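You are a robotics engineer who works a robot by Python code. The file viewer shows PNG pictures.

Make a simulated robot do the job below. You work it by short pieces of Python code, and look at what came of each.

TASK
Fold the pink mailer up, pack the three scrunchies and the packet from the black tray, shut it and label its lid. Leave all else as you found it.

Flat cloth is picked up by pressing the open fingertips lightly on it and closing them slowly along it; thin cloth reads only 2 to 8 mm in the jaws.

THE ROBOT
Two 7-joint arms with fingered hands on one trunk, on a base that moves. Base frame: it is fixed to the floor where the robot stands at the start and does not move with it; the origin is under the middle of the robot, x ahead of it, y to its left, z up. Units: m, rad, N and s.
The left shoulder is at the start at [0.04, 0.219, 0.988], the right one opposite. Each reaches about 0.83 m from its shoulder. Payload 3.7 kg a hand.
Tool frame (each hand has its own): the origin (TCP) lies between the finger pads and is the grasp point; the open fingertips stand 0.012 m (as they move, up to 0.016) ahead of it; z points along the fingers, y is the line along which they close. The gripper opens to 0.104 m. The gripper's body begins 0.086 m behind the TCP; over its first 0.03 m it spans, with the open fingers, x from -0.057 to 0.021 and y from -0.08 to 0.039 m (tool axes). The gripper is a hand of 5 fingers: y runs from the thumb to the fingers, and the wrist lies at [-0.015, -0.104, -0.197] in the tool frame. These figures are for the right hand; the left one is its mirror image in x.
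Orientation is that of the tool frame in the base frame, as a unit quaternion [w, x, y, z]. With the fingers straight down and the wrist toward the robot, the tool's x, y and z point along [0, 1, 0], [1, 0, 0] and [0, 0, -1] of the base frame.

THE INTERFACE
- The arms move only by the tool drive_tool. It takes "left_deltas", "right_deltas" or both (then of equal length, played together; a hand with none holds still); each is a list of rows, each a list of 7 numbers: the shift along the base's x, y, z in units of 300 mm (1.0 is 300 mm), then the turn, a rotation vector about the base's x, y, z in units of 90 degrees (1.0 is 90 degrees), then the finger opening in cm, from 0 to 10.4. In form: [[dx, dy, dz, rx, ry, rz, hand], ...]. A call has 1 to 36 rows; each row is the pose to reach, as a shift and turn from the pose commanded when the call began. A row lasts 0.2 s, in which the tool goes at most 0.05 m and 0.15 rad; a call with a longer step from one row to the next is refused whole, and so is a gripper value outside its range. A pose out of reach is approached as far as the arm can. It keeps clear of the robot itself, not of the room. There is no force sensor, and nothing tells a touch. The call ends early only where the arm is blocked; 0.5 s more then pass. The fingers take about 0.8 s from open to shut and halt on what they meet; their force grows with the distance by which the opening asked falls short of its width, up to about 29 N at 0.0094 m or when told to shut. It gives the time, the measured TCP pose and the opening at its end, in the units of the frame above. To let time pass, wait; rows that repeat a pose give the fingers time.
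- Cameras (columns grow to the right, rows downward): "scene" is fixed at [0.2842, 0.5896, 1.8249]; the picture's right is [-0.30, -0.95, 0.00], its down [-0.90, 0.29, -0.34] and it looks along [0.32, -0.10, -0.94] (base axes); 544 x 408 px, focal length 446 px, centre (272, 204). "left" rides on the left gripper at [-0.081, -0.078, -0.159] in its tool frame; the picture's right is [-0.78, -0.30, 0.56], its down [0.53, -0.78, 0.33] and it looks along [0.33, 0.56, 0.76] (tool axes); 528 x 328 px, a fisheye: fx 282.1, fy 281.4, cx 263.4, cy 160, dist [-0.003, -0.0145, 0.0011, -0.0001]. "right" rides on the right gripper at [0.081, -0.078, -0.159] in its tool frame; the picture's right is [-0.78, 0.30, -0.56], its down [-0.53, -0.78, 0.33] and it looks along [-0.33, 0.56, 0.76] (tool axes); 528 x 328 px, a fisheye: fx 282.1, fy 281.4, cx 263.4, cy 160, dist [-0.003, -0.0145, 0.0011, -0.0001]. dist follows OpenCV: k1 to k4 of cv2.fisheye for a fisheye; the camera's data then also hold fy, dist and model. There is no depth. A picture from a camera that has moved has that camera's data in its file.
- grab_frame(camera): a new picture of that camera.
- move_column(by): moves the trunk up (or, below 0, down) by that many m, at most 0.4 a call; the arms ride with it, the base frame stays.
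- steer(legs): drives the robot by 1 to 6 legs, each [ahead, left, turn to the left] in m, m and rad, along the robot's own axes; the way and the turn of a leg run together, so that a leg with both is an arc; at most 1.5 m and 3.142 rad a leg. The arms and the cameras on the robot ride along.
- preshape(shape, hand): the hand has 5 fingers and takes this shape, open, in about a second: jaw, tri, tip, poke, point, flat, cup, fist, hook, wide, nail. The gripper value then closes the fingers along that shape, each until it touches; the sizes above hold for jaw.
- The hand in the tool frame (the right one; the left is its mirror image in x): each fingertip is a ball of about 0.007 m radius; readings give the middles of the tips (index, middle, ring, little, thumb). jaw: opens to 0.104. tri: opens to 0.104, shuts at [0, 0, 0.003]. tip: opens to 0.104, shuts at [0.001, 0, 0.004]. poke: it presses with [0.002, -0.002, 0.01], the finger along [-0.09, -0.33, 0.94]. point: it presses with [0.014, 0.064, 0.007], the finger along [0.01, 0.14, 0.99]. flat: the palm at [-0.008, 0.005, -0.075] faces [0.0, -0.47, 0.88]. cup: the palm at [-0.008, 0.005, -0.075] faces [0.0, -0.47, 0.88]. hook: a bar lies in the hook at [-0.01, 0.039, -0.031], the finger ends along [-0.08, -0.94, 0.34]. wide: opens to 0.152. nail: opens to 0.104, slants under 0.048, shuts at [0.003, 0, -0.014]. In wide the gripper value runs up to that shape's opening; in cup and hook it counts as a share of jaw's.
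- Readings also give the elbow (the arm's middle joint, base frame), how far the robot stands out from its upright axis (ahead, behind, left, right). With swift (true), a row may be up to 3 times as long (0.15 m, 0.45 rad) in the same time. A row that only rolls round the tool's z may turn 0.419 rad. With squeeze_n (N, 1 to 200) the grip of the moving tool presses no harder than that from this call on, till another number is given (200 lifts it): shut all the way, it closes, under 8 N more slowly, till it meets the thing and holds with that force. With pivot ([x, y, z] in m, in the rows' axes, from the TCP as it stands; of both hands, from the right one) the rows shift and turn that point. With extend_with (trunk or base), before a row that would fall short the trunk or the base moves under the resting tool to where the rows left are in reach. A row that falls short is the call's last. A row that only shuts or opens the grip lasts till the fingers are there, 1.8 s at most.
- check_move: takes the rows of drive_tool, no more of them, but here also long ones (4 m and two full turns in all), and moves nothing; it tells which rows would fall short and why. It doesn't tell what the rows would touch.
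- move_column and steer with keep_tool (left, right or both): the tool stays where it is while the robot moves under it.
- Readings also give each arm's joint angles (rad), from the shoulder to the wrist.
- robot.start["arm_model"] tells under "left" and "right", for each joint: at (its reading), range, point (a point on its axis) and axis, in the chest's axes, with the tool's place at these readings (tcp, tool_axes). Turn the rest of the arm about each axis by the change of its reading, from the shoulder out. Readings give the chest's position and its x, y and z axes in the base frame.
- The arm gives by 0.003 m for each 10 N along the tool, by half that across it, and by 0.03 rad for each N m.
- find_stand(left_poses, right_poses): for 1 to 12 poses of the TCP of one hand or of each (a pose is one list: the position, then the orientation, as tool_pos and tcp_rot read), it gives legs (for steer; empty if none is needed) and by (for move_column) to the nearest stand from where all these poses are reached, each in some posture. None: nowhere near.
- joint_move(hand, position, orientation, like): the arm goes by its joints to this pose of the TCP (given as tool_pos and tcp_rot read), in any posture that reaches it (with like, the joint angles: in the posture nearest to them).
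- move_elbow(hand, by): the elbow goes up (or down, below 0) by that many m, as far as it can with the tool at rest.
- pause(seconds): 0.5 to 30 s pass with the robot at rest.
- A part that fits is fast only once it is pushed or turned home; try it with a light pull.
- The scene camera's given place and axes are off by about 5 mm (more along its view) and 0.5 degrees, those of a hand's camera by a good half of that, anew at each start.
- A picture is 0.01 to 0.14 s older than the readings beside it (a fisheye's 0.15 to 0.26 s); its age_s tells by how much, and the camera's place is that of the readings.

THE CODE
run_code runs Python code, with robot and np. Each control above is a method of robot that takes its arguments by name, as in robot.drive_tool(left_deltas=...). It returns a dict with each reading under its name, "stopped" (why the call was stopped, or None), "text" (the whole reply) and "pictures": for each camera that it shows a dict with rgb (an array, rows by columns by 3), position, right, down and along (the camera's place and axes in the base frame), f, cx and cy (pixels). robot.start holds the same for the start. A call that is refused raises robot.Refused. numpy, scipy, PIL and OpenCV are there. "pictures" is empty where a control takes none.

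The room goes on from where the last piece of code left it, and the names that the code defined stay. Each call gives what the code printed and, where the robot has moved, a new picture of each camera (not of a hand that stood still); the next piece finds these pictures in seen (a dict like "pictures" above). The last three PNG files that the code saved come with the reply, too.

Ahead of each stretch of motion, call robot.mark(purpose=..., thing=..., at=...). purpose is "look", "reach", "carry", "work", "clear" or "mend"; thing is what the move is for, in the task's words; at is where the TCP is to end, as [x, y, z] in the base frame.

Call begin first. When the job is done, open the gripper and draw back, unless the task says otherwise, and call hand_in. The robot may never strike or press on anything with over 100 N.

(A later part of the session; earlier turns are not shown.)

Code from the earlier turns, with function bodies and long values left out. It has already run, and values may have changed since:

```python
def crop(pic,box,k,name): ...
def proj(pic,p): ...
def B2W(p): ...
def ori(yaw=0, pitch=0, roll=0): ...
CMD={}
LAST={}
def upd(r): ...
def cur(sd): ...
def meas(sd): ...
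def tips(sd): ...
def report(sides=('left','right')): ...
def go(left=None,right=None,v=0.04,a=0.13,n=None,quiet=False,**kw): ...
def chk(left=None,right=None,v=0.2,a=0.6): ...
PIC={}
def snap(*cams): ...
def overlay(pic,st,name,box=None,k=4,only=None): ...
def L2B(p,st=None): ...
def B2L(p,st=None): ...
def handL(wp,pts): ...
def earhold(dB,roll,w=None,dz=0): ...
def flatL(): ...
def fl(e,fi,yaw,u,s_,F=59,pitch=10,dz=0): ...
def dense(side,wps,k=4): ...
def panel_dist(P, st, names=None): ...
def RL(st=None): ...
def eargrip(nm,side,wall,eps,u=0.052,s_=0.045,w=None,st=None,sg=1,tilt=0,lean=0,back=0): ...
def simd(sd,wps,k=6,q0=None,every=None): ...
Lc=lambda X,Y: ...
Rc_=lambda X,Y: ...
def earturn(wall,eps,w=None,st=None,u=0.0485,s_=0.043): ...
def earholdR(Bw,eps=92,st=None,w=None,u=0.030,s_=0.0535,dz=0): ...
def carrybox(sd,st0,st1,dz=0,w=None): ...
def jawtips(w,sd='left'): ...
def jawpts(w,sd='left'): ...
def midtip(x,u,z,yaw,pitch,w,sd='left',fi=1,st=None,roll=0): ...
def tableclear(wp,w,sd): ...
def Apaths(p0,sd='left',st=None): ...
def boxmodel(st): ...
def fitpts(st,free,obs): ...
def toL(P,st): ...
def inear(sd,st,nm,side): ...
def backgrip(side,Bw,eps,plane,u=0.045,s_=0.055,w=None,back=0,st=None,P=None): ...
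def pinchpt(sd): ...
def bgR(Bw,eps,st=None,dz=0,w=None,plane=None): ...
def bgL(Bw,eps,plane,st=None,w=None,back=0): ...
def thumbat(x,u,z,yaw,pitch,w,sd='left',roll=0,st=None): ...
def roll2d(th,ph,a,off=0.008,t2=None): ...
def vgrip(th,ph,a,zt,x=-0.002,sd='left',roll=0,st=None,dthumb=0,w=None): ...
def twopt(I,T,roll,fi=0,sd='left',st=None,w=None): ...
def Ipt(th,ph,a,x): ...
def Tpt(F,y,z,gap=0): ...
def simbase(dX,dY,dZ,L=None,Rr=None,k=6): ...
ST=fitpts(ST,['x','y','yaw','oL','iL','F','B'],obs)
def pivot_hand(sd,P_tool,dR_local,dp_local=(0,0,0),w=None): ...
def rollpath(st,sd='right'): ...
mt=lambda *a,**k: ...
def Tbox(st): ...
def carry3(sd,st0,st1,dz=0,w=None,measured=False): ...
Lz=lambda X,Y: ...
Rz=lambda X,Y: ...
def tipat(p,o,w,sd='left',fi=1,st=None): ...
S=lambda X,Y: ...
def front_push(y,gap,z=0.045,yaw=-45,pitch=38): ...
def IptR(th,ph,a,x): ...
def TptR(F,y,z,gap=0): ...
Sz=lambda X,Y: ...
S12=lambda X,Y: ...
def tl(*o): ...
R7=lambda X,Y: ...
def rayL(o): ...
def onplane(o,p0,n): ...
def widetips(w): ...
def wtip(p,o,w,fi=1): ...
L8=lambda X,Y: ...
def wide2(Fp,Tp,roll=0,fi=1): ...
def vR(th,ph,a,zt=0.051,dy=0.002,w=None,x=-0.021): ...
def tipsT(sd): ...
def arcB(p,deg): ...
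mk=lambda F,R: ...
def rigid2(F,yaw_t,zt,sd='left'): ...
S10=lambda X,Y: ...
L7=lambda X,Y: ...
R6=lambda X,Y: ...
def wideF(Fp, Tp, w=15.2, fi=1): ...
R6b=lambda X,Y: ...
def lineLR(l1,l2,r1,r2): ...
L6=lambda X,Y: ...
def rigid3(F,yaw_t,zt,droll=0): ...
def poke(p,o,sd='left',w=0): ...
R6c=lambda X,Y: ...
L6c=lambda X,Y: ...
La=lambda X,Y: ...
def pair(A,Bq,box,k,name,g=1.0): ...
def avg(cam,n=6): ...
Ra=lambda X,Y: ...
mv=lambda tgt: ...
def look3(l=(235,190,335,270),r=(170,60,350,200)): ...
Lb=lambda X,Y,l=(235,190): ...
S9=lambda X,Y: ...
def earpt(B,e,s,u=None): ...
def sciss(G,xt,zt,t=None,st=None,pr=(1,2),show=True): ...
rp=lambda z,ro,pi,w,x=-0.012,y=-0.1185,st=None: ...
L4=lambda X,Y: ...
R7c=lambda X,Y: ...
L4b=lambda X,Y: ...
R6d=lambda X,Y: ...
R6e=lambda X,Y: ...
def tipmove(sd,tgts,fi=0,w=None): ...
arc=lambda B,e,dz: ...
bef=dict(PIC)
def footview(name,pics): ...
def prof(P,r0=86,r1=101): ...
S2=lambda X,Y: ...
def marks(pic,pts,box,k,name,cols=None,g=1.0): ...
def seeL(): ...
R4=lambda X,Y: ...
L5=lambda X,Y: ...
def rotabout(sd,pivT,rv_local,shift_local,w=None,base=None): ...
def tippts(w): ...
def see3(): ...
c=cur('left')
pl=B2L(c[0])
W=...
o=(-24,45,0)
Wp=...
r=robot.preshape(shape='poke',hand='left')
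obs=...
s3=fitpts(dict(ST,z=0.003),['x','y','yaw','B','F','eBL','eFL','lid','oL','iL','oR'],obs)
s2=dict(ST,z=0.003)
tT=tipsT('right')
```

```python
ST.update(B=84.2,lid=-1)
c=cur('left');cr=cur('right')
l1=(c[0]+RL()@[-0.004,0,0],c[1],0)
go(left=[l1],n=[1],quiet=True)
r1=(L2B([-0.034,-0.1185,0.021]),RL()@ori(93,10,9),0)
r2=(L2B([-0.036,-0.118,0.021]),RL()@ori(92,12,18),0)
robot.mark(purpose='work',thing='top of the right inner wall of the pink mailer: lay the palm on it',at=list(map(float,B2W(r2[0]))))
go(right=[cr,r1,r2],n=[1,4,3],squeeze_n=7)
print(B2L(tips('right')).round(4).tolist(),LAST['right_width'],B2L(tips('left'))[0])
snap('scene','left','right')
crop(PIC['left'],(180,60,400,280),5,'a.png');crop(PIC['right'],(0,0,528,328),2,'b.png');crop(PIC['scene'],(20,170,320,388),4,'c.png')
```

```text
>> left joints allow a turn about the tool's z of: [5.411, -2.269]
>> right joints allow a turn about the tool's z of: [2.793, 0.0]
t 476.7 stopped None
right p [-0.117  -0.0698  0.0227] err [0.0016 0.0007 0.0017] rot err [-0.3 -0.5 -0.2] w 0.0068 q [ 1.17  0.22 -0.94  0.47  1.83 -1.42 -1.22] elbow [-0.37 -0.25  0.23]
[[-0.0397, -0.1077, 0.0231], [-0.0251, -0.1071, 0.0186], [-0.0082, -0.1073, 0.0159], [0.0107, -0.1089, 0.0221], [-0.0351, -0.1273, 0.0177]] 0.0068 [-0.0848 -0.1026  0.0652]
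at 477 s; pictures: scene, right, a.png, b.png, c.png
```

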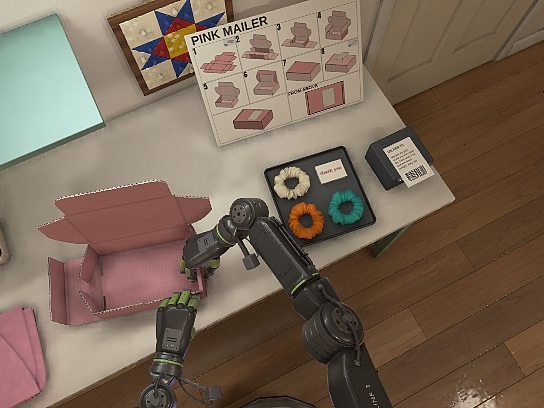

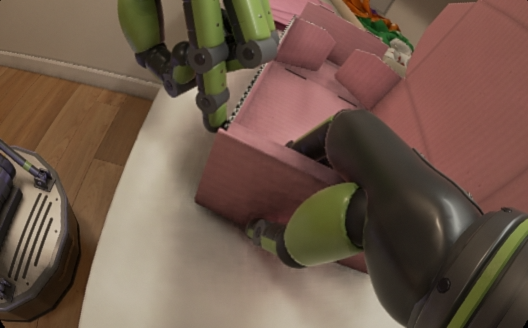

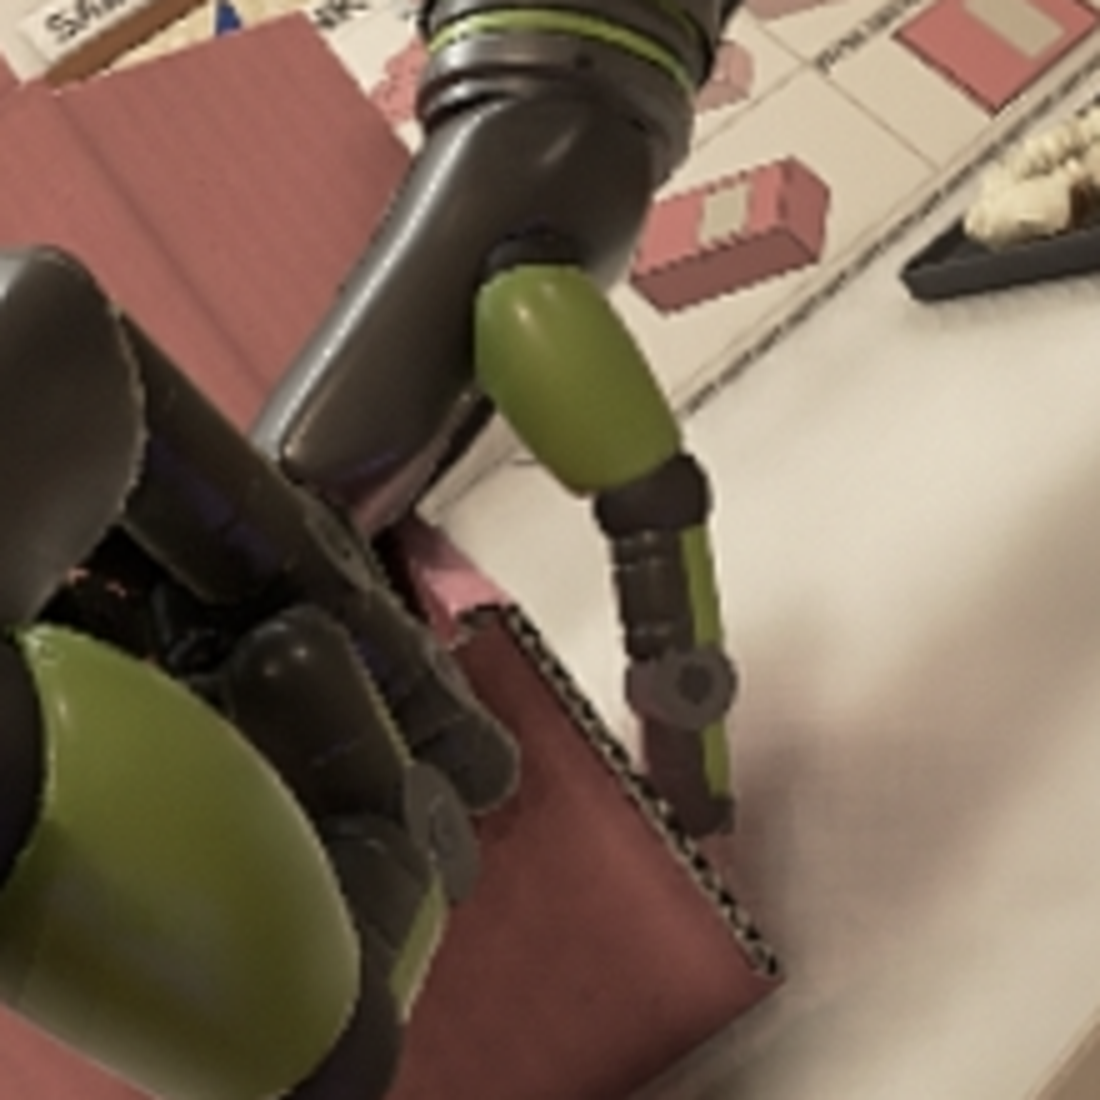

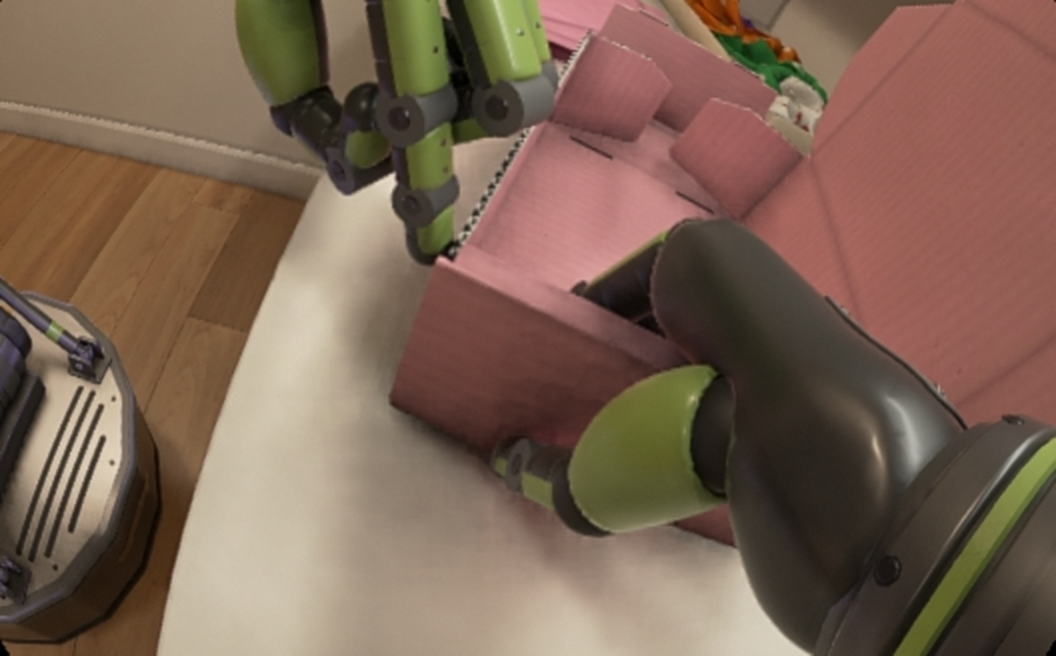

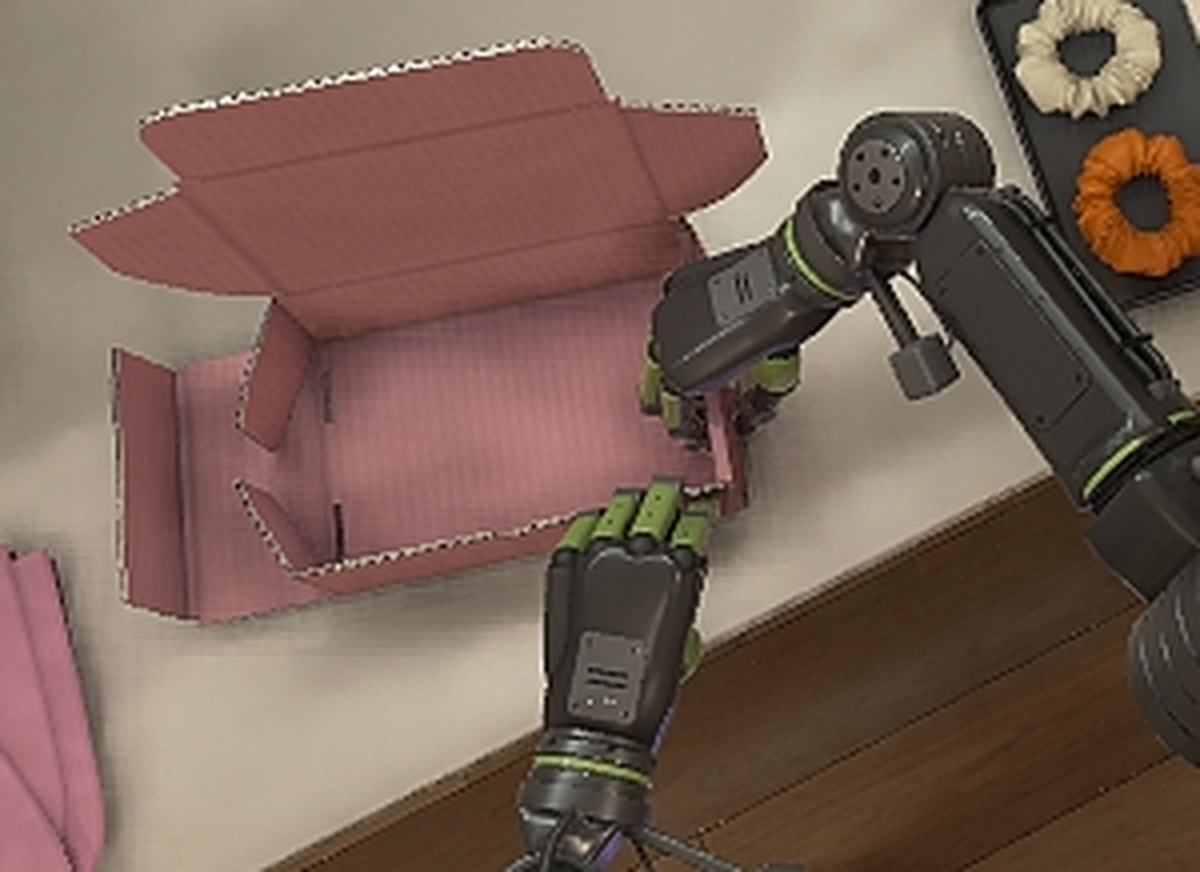

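```python
L5b=lambda X,Y:(PIC['left'],180+X/5-0.5,60+Y/5-0.5)
obs=[S(182,183)+('lid',2),S(617,103)+('lid',3),S(682,218)+('B',3),S(749,508)+('base',0),S(276,296)+('B',2),S(316,340)+('base',2),S(296,574)+('F',2),S(240,424)+('eBL',3),S(272,450)+('eBL',1),S(238,483)+('eFL',3),S(114,349)+('iL',2),S(123,602)+('iL',3),S(200,622)+('oL',3),S(336,594)+('base',3),
Rc_(390,402)+('base',0),Rc_(438,260)+('oR',3),Rc_(450,252)+('F',3),Rc_(590,33)+('F',2),Rc_(810,156)+('B',2),Rc_(712,98)+('eBL',3),Rc_(671,150)+('eBL',1),Rc_(670,87)+('eFL',3),
L5b(780,978)+('base',0),L5b(512,608)+('oR',3)]
s3=fitpts(dict(ST,z=0.003),['x','y','yaw','z','rx','ry','B','F','eBL','eFL','lid','oL','iL','oR'],obs)
overlay(PIC['scene'],s3,'a.png',(20,170,240,340),5)
overlay(PIC['right'],s3,'b.png',(160,0,528,300),3)
```

```text
{'x': -0.0564, 'y': 0.0365, 'yaw': -14.4162, 'z': 0.0066, 'rx': 1.6569, 'ry': 0.4697, 'B': 82.8439, 'F': 92.0032, 'eBL': 66.6769, 'eFL': 61.7914, 'lid': 2.3162, 'oL': 4.761, 'iL': 81.7292, 'oR': 89.2567} res [-0.3  0.5  0.4 -0.5  0.6 -1.3  0.1  0.  -0.3 -0.4  0.1  0.6  0.1  0.4 -0.5 -0.   0.8 -0.5  0.1 -0.7 -0.4 -0.4  0.3  0.1  0.1  0.5  0.5  0.6  0.5
 -1.1 -1.1  0.3 -0.8  3.7  0.1  0.  -1.1 -0.3  0.7  0.   0.3  2.1 -0.4 -0.3 -3.4  0.5 -2.9 -1.3]
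at 477 s; pictures: a.png, b.png
```

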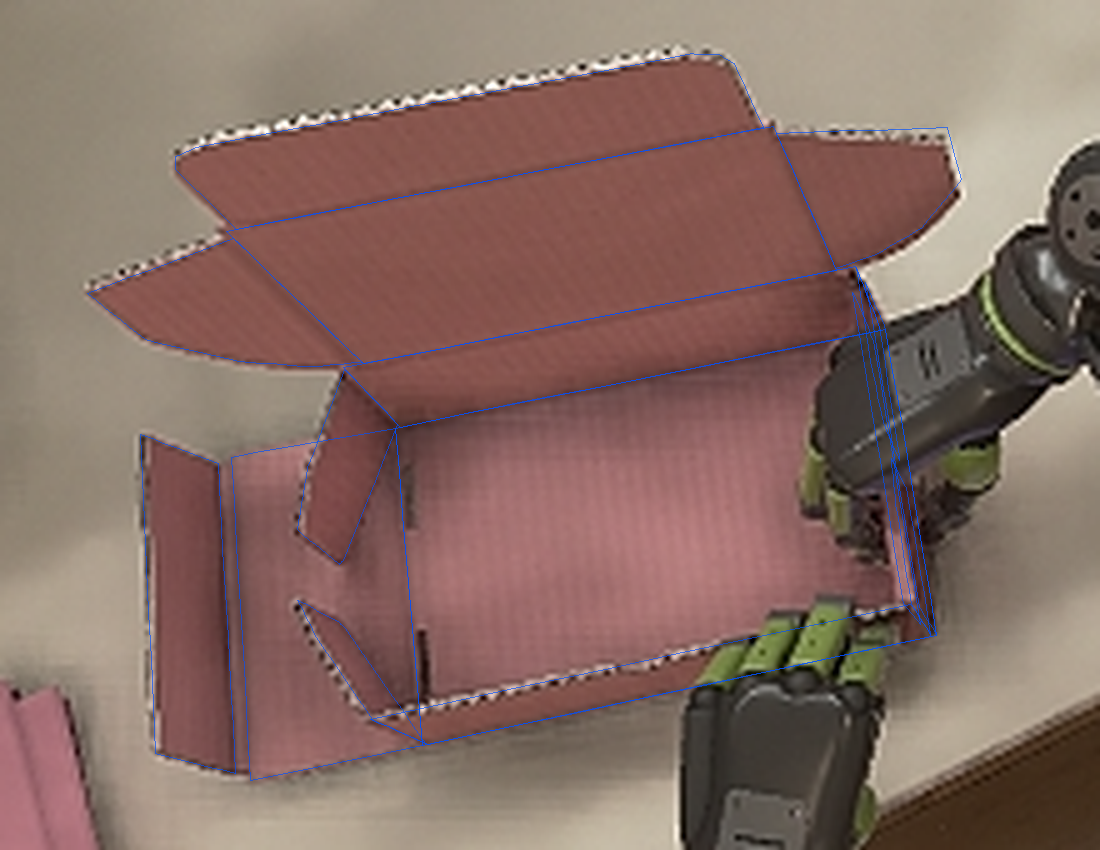

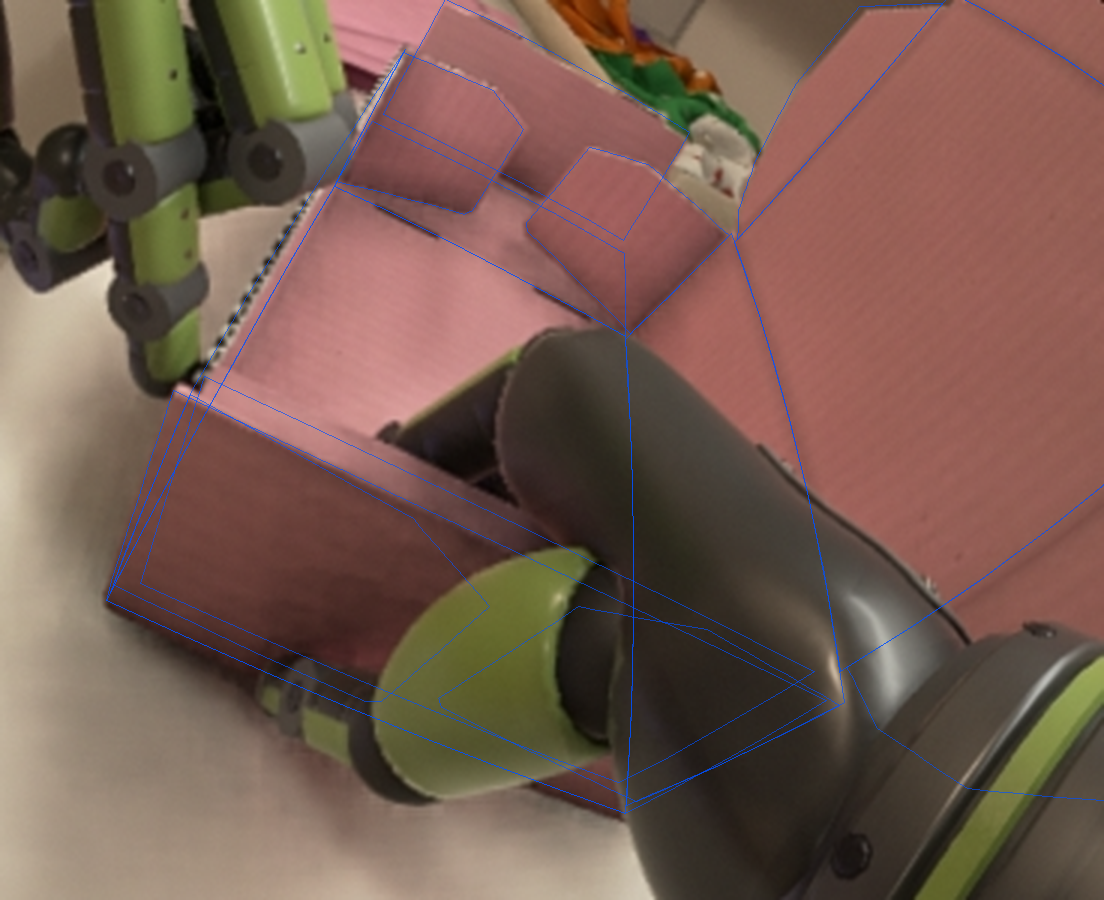

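```python
ST.update({k:v for k,v in s3.items() if k not in('z','rx','ry')});ST.update(B=83.6,lid=0);s2=dict(ST,z=0.003)
cr=cur('right');print(B2L(cr[0]),B2L(meas('right')[0]))
go(right=[(cr[0]+RL()@[0,0.001,-0.008],cr[1],0)],n=[3])
print(B2L(tips('right')).round(4).tolist(),LAST['right_width'],B2L(tips('left'))[0])
snap('scene','left','right')
crop(PIC['left'],(180,60,400,280),5,'a.png');crop(PIC['right'],(0,0,528,328),2,'b.png');crop(PIC['scene'],(20,170,320,388),4,'c.png')
```

```text
[-0.0336 -0.1191  0.021 ] [-0.0323 -0.118   0.0227]
>> right joints allow a turn about the tool's z of: [2.793, 0.0]
t 477.6 stopped None
right p [-0.1148 -0.0684  0.0203] err [0.0036 0.0011 0.0073] rot err [-0.2 -1.6  0.3] w 0.0075 q [ 1.18  0.19 -0.94  0.41  1.83 -1.42 -1.27] elbow [-0.37 -0.24  0.24]
[[-0.0371, -0.1067, 0.0212], [-0.0213, -0.1058, 0.0164], [-0.0048, -0.1065, 0.0145], [0.0136, -0.1068, 0.021], [-0.0312, -0.1258, 0.0152]] 0.0075 [-0.0839 -0.1058  0.0643]
at 478 s; pictures: scene, a.png, b.png, c.png
```

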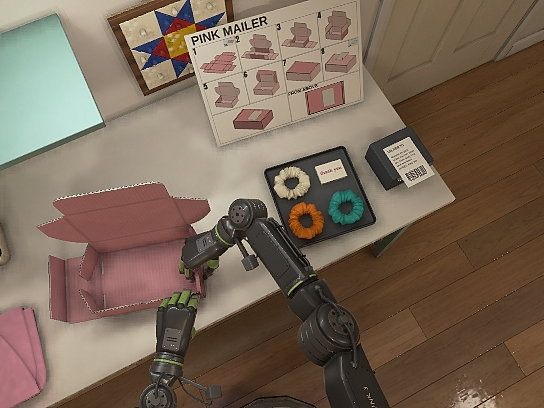

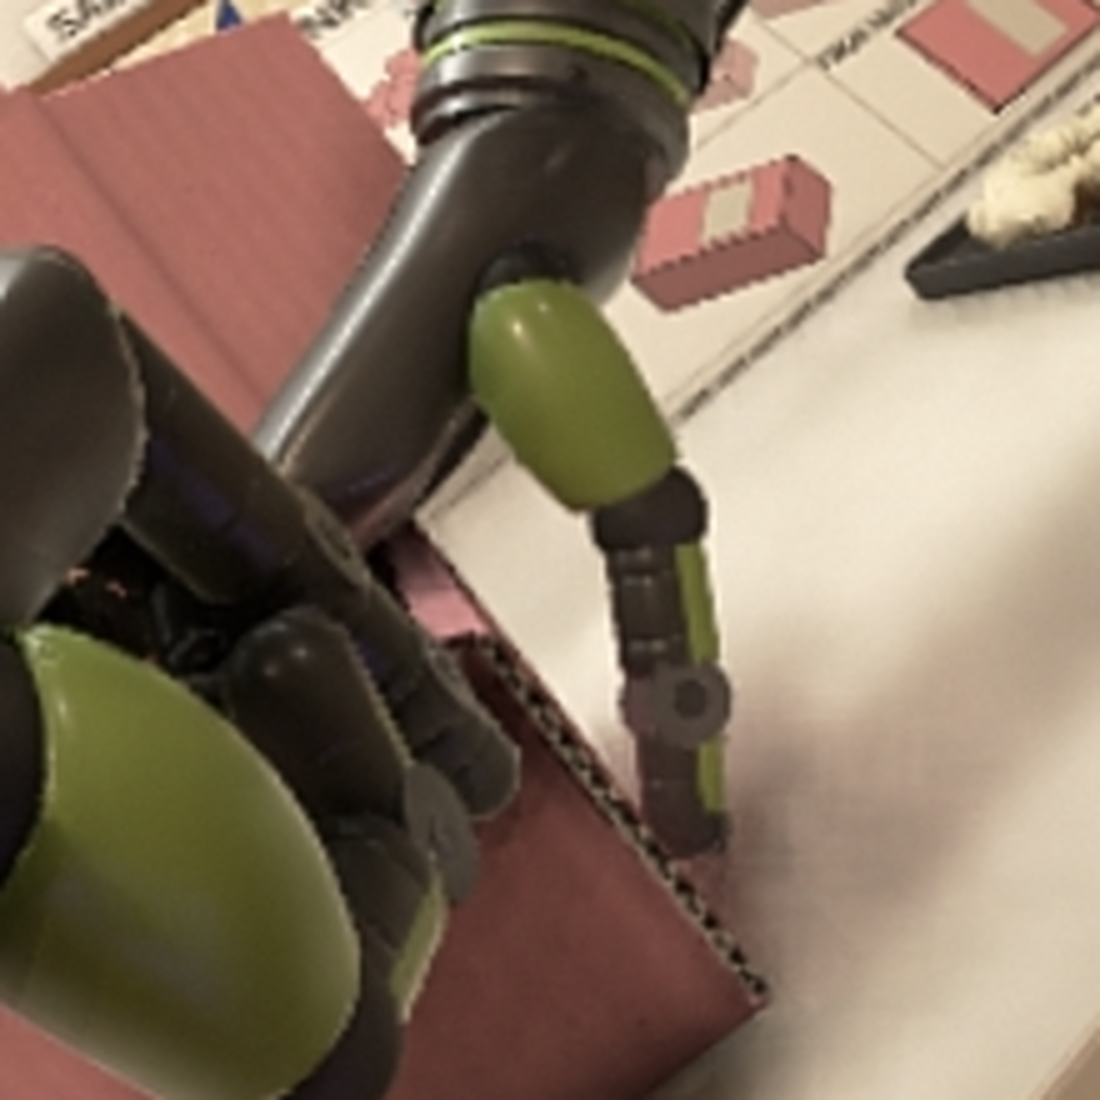

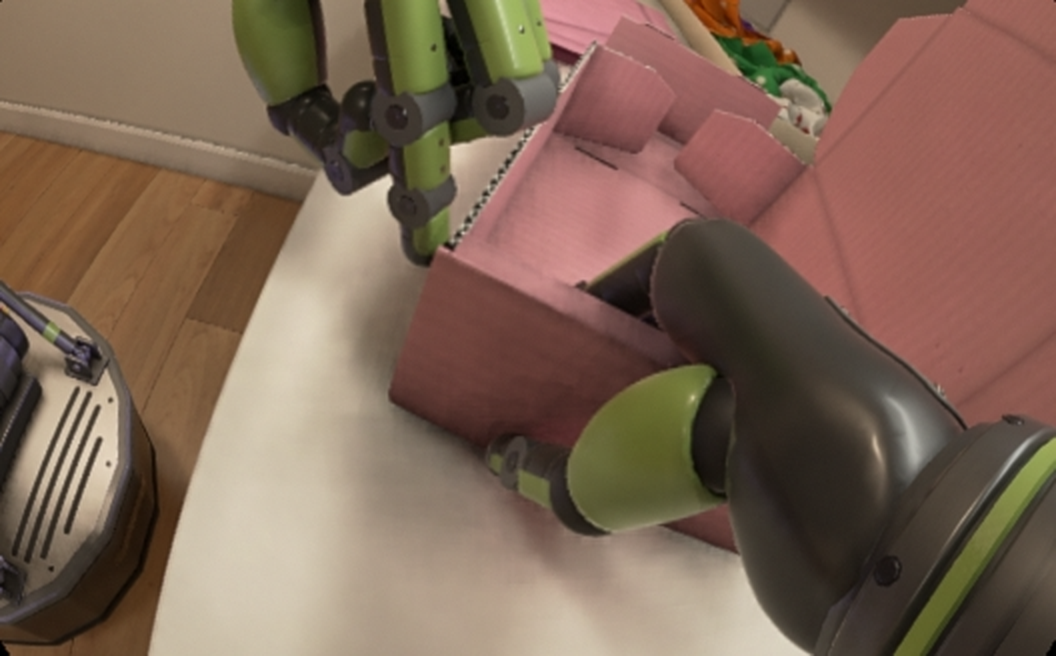

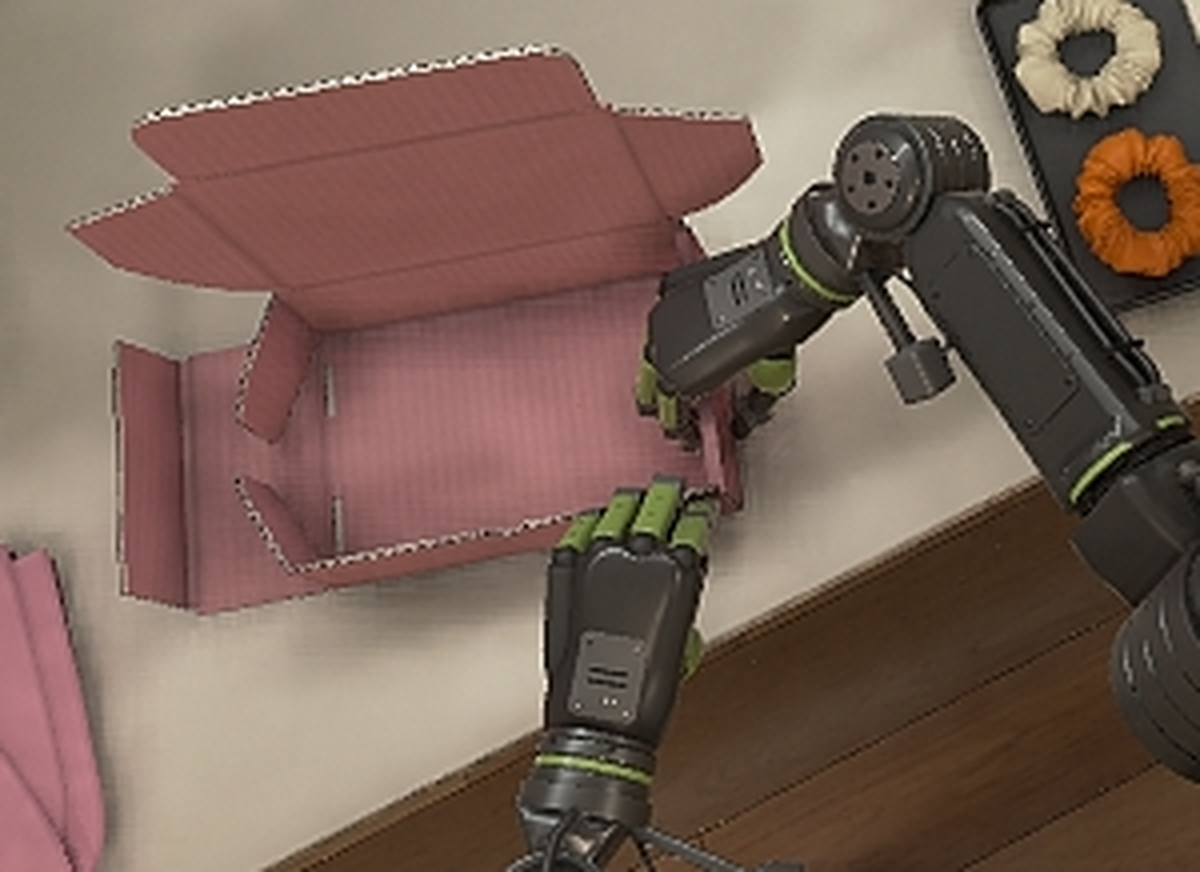

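```python
obs=[S(177,183)+('lid',2),S(610,110)+('lid',3),S(679,220)+('B',3),S(743,511)+('base',0),S(276,291)+('B',2),S(318,331)+('base',2),S(296,569)+('F',2),S(240,414)+('eBL',3),S(272,440)+('eBL',1),S(238,478)+('eFL',3),S(118,341)+('iL',2),S(123,595)+('iL',3),S(203,614)+('oL',3),S(338,589)+('base',3),
Rc_(389,398)+('base',0),Rc_(440,251)+('oR',3),Rc_(450,244)+('F',3),Rc_(595,44)+('F',2),Rc_(812,166)+('B',2),Rc_(718,110)+('eBL',3),Rc_(674,162)+('eBL',1),Rc_(673,98)+('eFL',3),
L5b(767,1003)+('base',0),L5b(490,635)+('oR',3)]
s3=fitpts(dict(ST,z=0.003),['x','y','yaw','B','F','eBL','eFL','lid','oL','iL','oR'],obs)
ST.update({k:v for k,v in s3.items() if k not in('z','rx','ry')});s2=dict(ST,z=0.003)
print(B2L(tips('right')).round(4).tolist())
c=cur('left');pl=B2L(c[0])
W1=[(L2B(pl+[-0.012,0.004,0.004]),c[1],0),(L2B([-0.108,-0.06,0.115]),RL()@ori(-18,40,0),0),(L2B([-0.05,0.06,0.15]),RL()@ori(12,20,-5),0)]
W2=[(L2B([-0.005,0.128,0.125]),RL()@ori(48,4,-12),4.5),(L2B([0.024,0.141,0.095]),RL()@ori(66,0,-17),2.8),(L2B([0.030,0.140,0.060]),RL()@ori(66,0,-17),2.6)]
simd('left',W1+W2)
print(earpt(84,ST['eBL'],0.056,u=0.05))
```

```text
{'x': -0.0541, 'y': 0.0363, 'yaw': -15.6388, 'B': 82.9937, 'F': 91.4698, 'eBL': 65.214, 'eFL': 61.3551, 'lid': 2.2496, 'oL': 5.5468, 'iL': 81.082, 'oR': 88.3453} res [-0.3  0.8 -0.1 -0.8  1.1 -1.3  0.9 -0.4  0.3 -0.   0.9  1.5 -0.6  0.8 -0.8  1.2  1.   0.3  0.1 -0.5 -0.3  0.   0.3 -0.1 -0.1  0.3  0.2  0.3  0.
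 -1.3 -1.  -0.8  0.1  0.7  0.5 -1.2 -0.5  0.8  0.2 -0.   1.1  1.9  0.4 -0.8 -2.3 -1.9 -1.3 -3. ]
[[-0.0371, -0.1079, 0.0212], [-0.0213, -0.1066, 0.0164], [-0.0048, -0.107, 0.0145], [0.0136, -0.1069, 0.021], [-0.0308, -0.1269, 0.0152]]
left [-0.17  -0.036  0.073] [ 1.03  0.52 -1.59  1.82 -0.51 -0.72  1.66] e 0.0 elb [-0.42  0.38  0.2 ] wr [-0.33  0.1   0.14]
left [-0.174  0.008  0.115] [ 1.2   0.66 -1.63  1.99 -0.21 -0.77  1.54] e 0.0 elb [-0.41  0.41  0.25] wr [-0.34  0.13  0.2 ]
left [-0.086  0.108  0.15 ] [ 1.48  0.62 -1.59  1.75  0.54 -1.08  1.41] e 0.0 elb [-0.39  0.4   0.32] wr [-0.25  0.15  0.3 ]
left [-0.024  0.161  0.125] [ 1.46  0.43 -1.49  1.26  0.76 -1.3   1.58] e 0.0 elb [-0.36  0.35  0.31] wr [-0.15  0.14  0.31]
left [0.007 0.166 0.095] [ 1.41  0.28 -1.47  0.97  0.73 -1.3   1.78] e 0.0 elb [-0.35  0.3   0.29] wr [-0.12  0.13  0.28]
left [0.013 0.163 0.06 ] [ 1.36  0.23 -1.48  0.88  0.71 -1.23  1.79] e 0.0 elb [-0.35  0.29  0.28] wr [-0.11  0.13  0.24]
[0.0312 0.1405 0.059 ]
at 478 s; pictures: none, as the robot has not moved
```

```python
go(right=[cur('right')],n=[2],squeeze_n=17,quiet=True)
robot.mark(purpose='reach',thing='back left ear of the pink mailer',at=list(map(float,B2W(W2[-1][0]))))
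go(left=W1,v=[0.012,0.04,0.05],a=0.14,quiet=True)
r=robot.preshape(shape='tip',hand='left');upd(r);CMD['left'][2]=10.4
go(left=W2,v=[0.04,0.03,0.02],a=0.14)
print(B2L(tips('left'))[[0,4]].round(4).tolist());report(('right',))
snap('scene','left','right')
def see4():
    crop(PIC['left'],(0,0,528,328),2,'a.png');crop(PIC['right'],(170,0,450,220),4,'b.png');crop(PIC['scene'],(20,170,320,388),4,'c.png')
see4();pre=dict(PIC)
```

```text
>> right joints allow a turn about the tool's z of: [2.793, 0.0]
>> left joints allow a turn about the tool's z of: [0.698, -2.618]
>> left joints allow a turn about the tool's z of: [1.047, -0.349]
t 485.1 stopped None
left p [0.0098 0.1641 0.061 ] err [-0.0028  0.0011  0.001 ] rot err [ 0.   0.1 -0.2] w 0.0234 q [ 1.36  0.24 -1.49  0.91  0.71 -1.24  1.8 ] elbow [-0.35  0.29  0.28]
[[0.0347, 0.1526, 0.0585], [0.0216, 0.1257, 0.0596]]
t 485.1 stopped None
right p [-0.1145 -0.0673  0.0201] err [0.0039 0.0021 0.0071] rot err [-0.3 -1.5  0.5] w 0.006 q [ 1.19  0.19 -0.96  0.41  1.85 -1.42 -1.27] elbow [-0.36 -0.24  0.24]
at 485 s; pictures: scene, left, a.png, b.png, c.png
```

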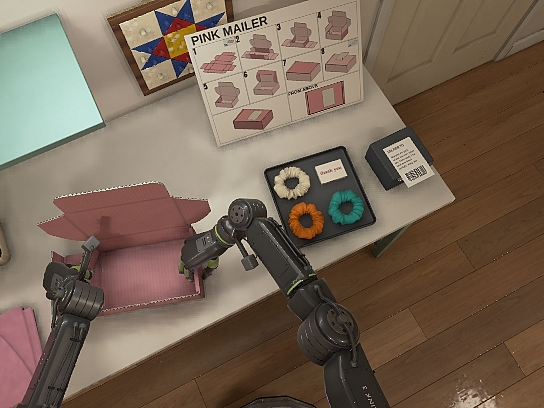

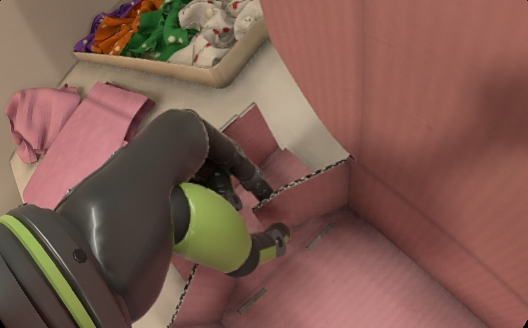

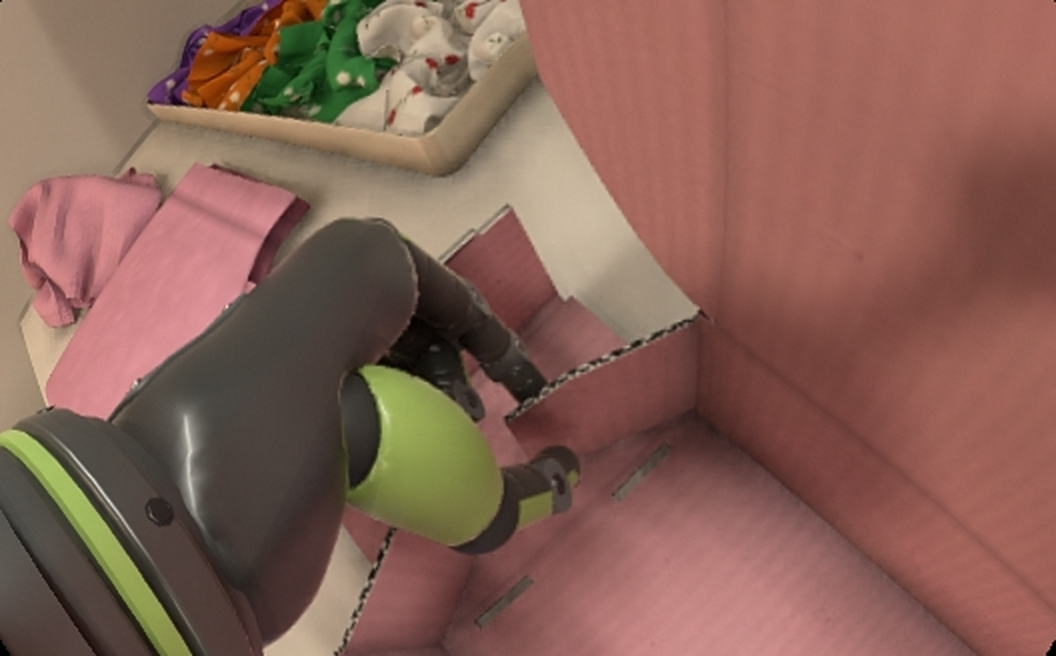

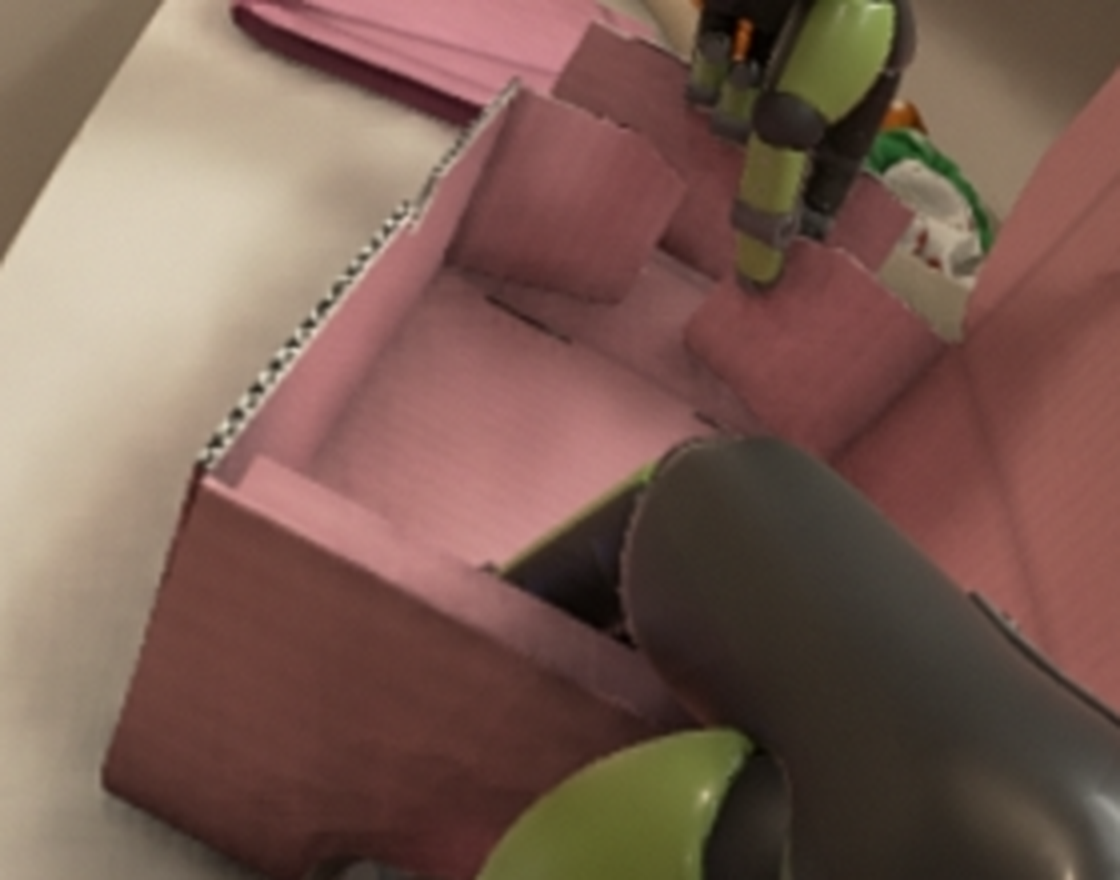

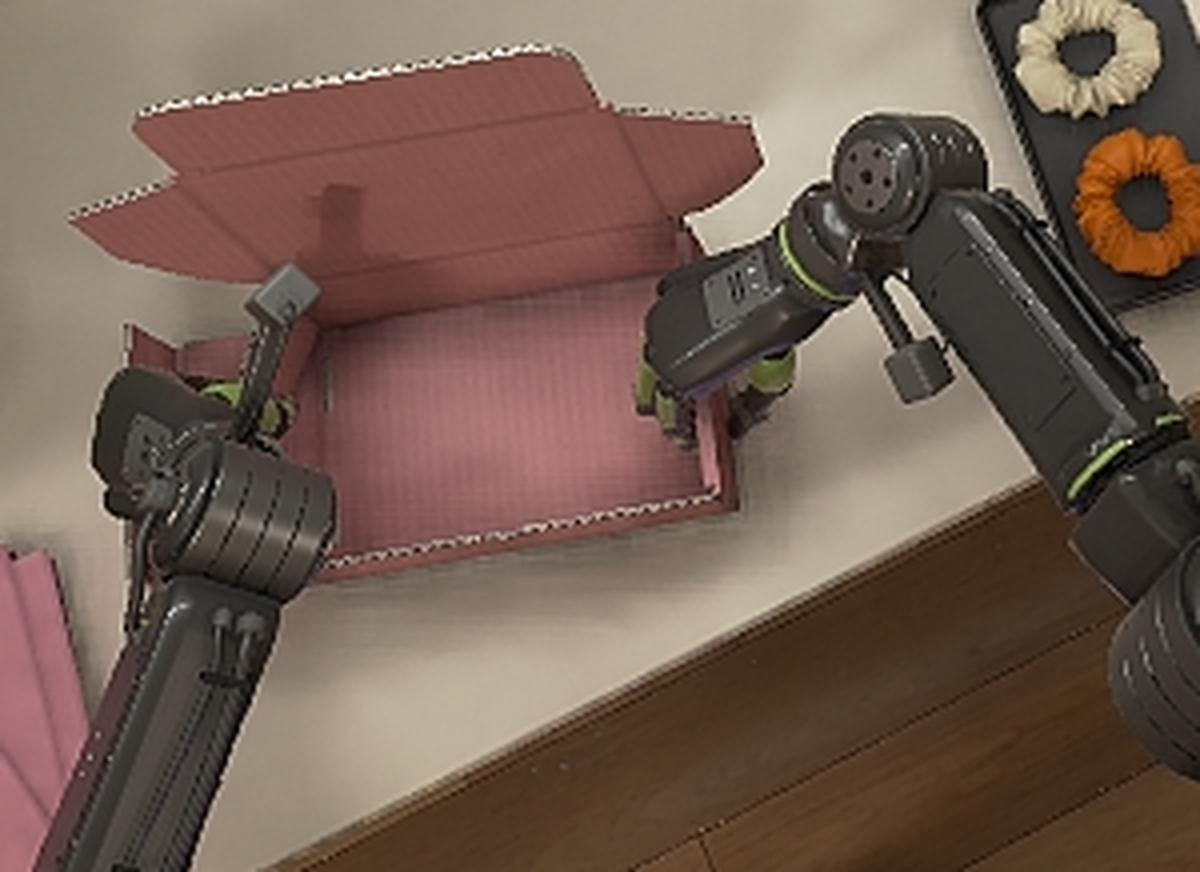

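```python
cr=cur('right')
palmT=[-0.048,0.018,-0.068]
p1=rotabout('right',palmT,[0,3.5,0],[0,0,-0.0105])
print(B2L(p1[0]),B2L(cr[0]))
simd('right',[p1])
print(chk(right=[p1]))
print(LAST['right_joint angles'],[ (j['range']) for j in robot.start['arm_model']['right']['joints']] if 'joints' in robot.start['arm_model']['right'] else robot.start['arm_model']['right'].keys())
```

```text
[-0.0364 -0.1192  0.0067] [-0.0334 -0.1192  0.013 ]
right [-0.121 -0.069  0.007] [ 1.23  0.09 -0.96  0.13  1.87 -1.49 -1.37] e 0.0032 elb [-0.36 -0.21  0.25] wr [-0.08 -0.22  0.16]
right hand would fall short: row 1 (row 1: the arm is stretched; short by 0.003 m and 0.035 rad; the last pose is in reach with the trunk moved by -0.05 m; with extend_with the robot looks for a place from which the rows are in reach)
right fingertips at the last pose, as now bent (base frame): [[0.508, 0.705, 0.766], [0.523, 0.704, 0.761], [0.539, 0.702, 0.757], [0.558, 0.699, 0.762], [0.512, 0.686, 0.762]]
None
[1.189, 0.19, -0.963, 0.407, 1.848, -1.421, -1.272] dict_keys(['at', 'range', 'point', 'axis', 'slides', 'tcp', 'tool_axes'])
at 485 s; pictures: scene
```

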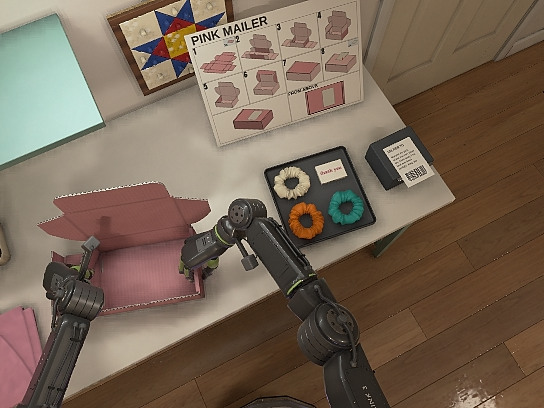

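```python
for ry,dz in ((0,-0.011),(1.5,-0.011)):
    p1=rotabout('right',palmT,[0,ry,0],[-0.001,0,dz]);simd('right',[p1]);chk(right=[p1])
simbase(0.035,0,0)
```

```text
right [-0.119 -0.069  0.002] [ 1.18  0.15 -0.96  0.3   1.85 -1.43 -1.33] e 0.0 elb [-0.36 -0.23  0.23] wr [-0.08 -0.22  0.16]
every row is in reach
right fingertips at the last pose, as now bent (base frame): [[0.51, 0.705, 0.76], [0.526, 0.704, 0.756], [0.542, 0.701, 0.754], [0.561, 0.699, 0.76], [0.514, 0.686, 0.757]]
right [-0.121 -0.069  0.004] [ 1.23  0.09 -0.96  0.14  1.86 -1.47 -1.39] e 0.0003 elb [-0.36 -0.21  0.25] wr [-0.08 -0.22  0.16]
every row is in reach
right fingertips at the last pose, as now bent (base frame): [[0.509, 0.705, 0.762], [0.524, 0.704, 0.758], [0.54, 0.702, 0.755], [0.559, 0.699, 0.761], [0.513, 0.686, 0.759]]
left [0.013 0.163 0.06 ] [ 1.34  0.35 -1.5   1.15  0.68 -1.33  1.91] e 0.0 elb [-0.32  0.33  0.28] wr [-0.11  0.13  0.24]
right [-0.118 -0.069  0.013] [ 1.04  0.37 -0.97  0.84  1.84 -1.34 -1.06] e 0.0 elb [-0.36 -0.3   0.2 ] wr [-0.08 -0.22  0.17]
at 485 s; pictures: scene
```

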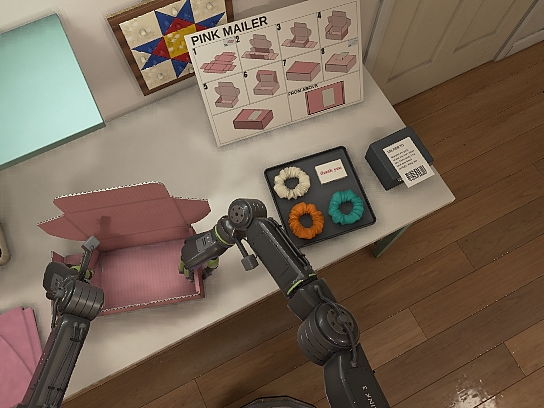

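```python
c=cur('left');cr=cur('right')
g=(c[0]+RL()@[0.004,0.0,-0.001],c[1],0)
robot.mark(purpose='work',thing='back wall of the pink mailer: stand it upright by its ear',at=list(map(float,B2W(g[0]+RL()@[-0.006,-0.001,-0.012]))))
go(left=[g],n=[1],quiet=True)
go(left=[g],n=[2],quiet=True)
print(B2L(tips('left'))[[0,4]].round(4).tolist(),LAST['left_width'])
e=(g[0]+RL()@[-0.0065,-0.001,-0.0125],c[1],0)
go(left=[e],n=[3],quiet=True)
snap('scene','right');mid_=dict(PIC)
p1=rotabout('right',palmT,[0,1.0,0],[-0.002,0,-0.011])
robot.mark(purpose='work',thing='top of the right inner wall of the pink mailer: press it down',at=list(map(float,B2W(p1[0]))))
go(right=[p1],n=[4]);report(('left',))
print(B2L(tips('right')).round(4).tolist(),LAST['right_width'])
snap('scene','left','right')
pair(mid_['right'],PIC['right'],(200,95,270,145),9,'a.png',0.8)
crop(PIC['right'],(170,0,450,220),4,'b.png');crop(PIC['scene'],(20,170,320,388),4,'c.png')
```

```text
>> left joints allow a turn about the tool's z of: [1.047, -0.349]
>> left joints allow a turn about the tool's z of: [1.047, -0.349]
[[0.037, 0.1421, 0.0553], [0.0299, 0.1322, 0.0555]] 0.0
>> left joints allow a turn about the tool's z of: [1.047, -0.349]
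>> right joints allow a turn about the tool's z of: [2.793, 0.0]
t 489.3 stopped None
right p [-0.1151 -0.0666  0.0176] err [0.0061 0.002  0.0144] rot err [-0.3 -2.3  0.5] w 0.0055 q [ 1.21  0.15 -0.96  0.3   1.85 -1.44 -1.33] elbow [-0.36 -0.23  0.24]
t 489.3 stopped None
left p [0.0094 0.1623 0.0521] err [-0.0005 -0.0005  0.0056] rot err [ 0.  -0.4 -0. ] w 0.0 q [ 1.34  0.23 -1.49  0.89  0.69 -1.22  1.81] elbow [-0.35  0.29  0.27]
[[-0.0371, -0.1041, 0.0168], [-0.0223, -0.104, 0.0134], [-0.0057, -0.1052, 0.0116], [0.0134, -0.1052, 0.0182], [-0.0308, -0.1242, 0.0134]] 0.0055
at 489 s; pictures: scene, left, a.png, b.png, c.png
```

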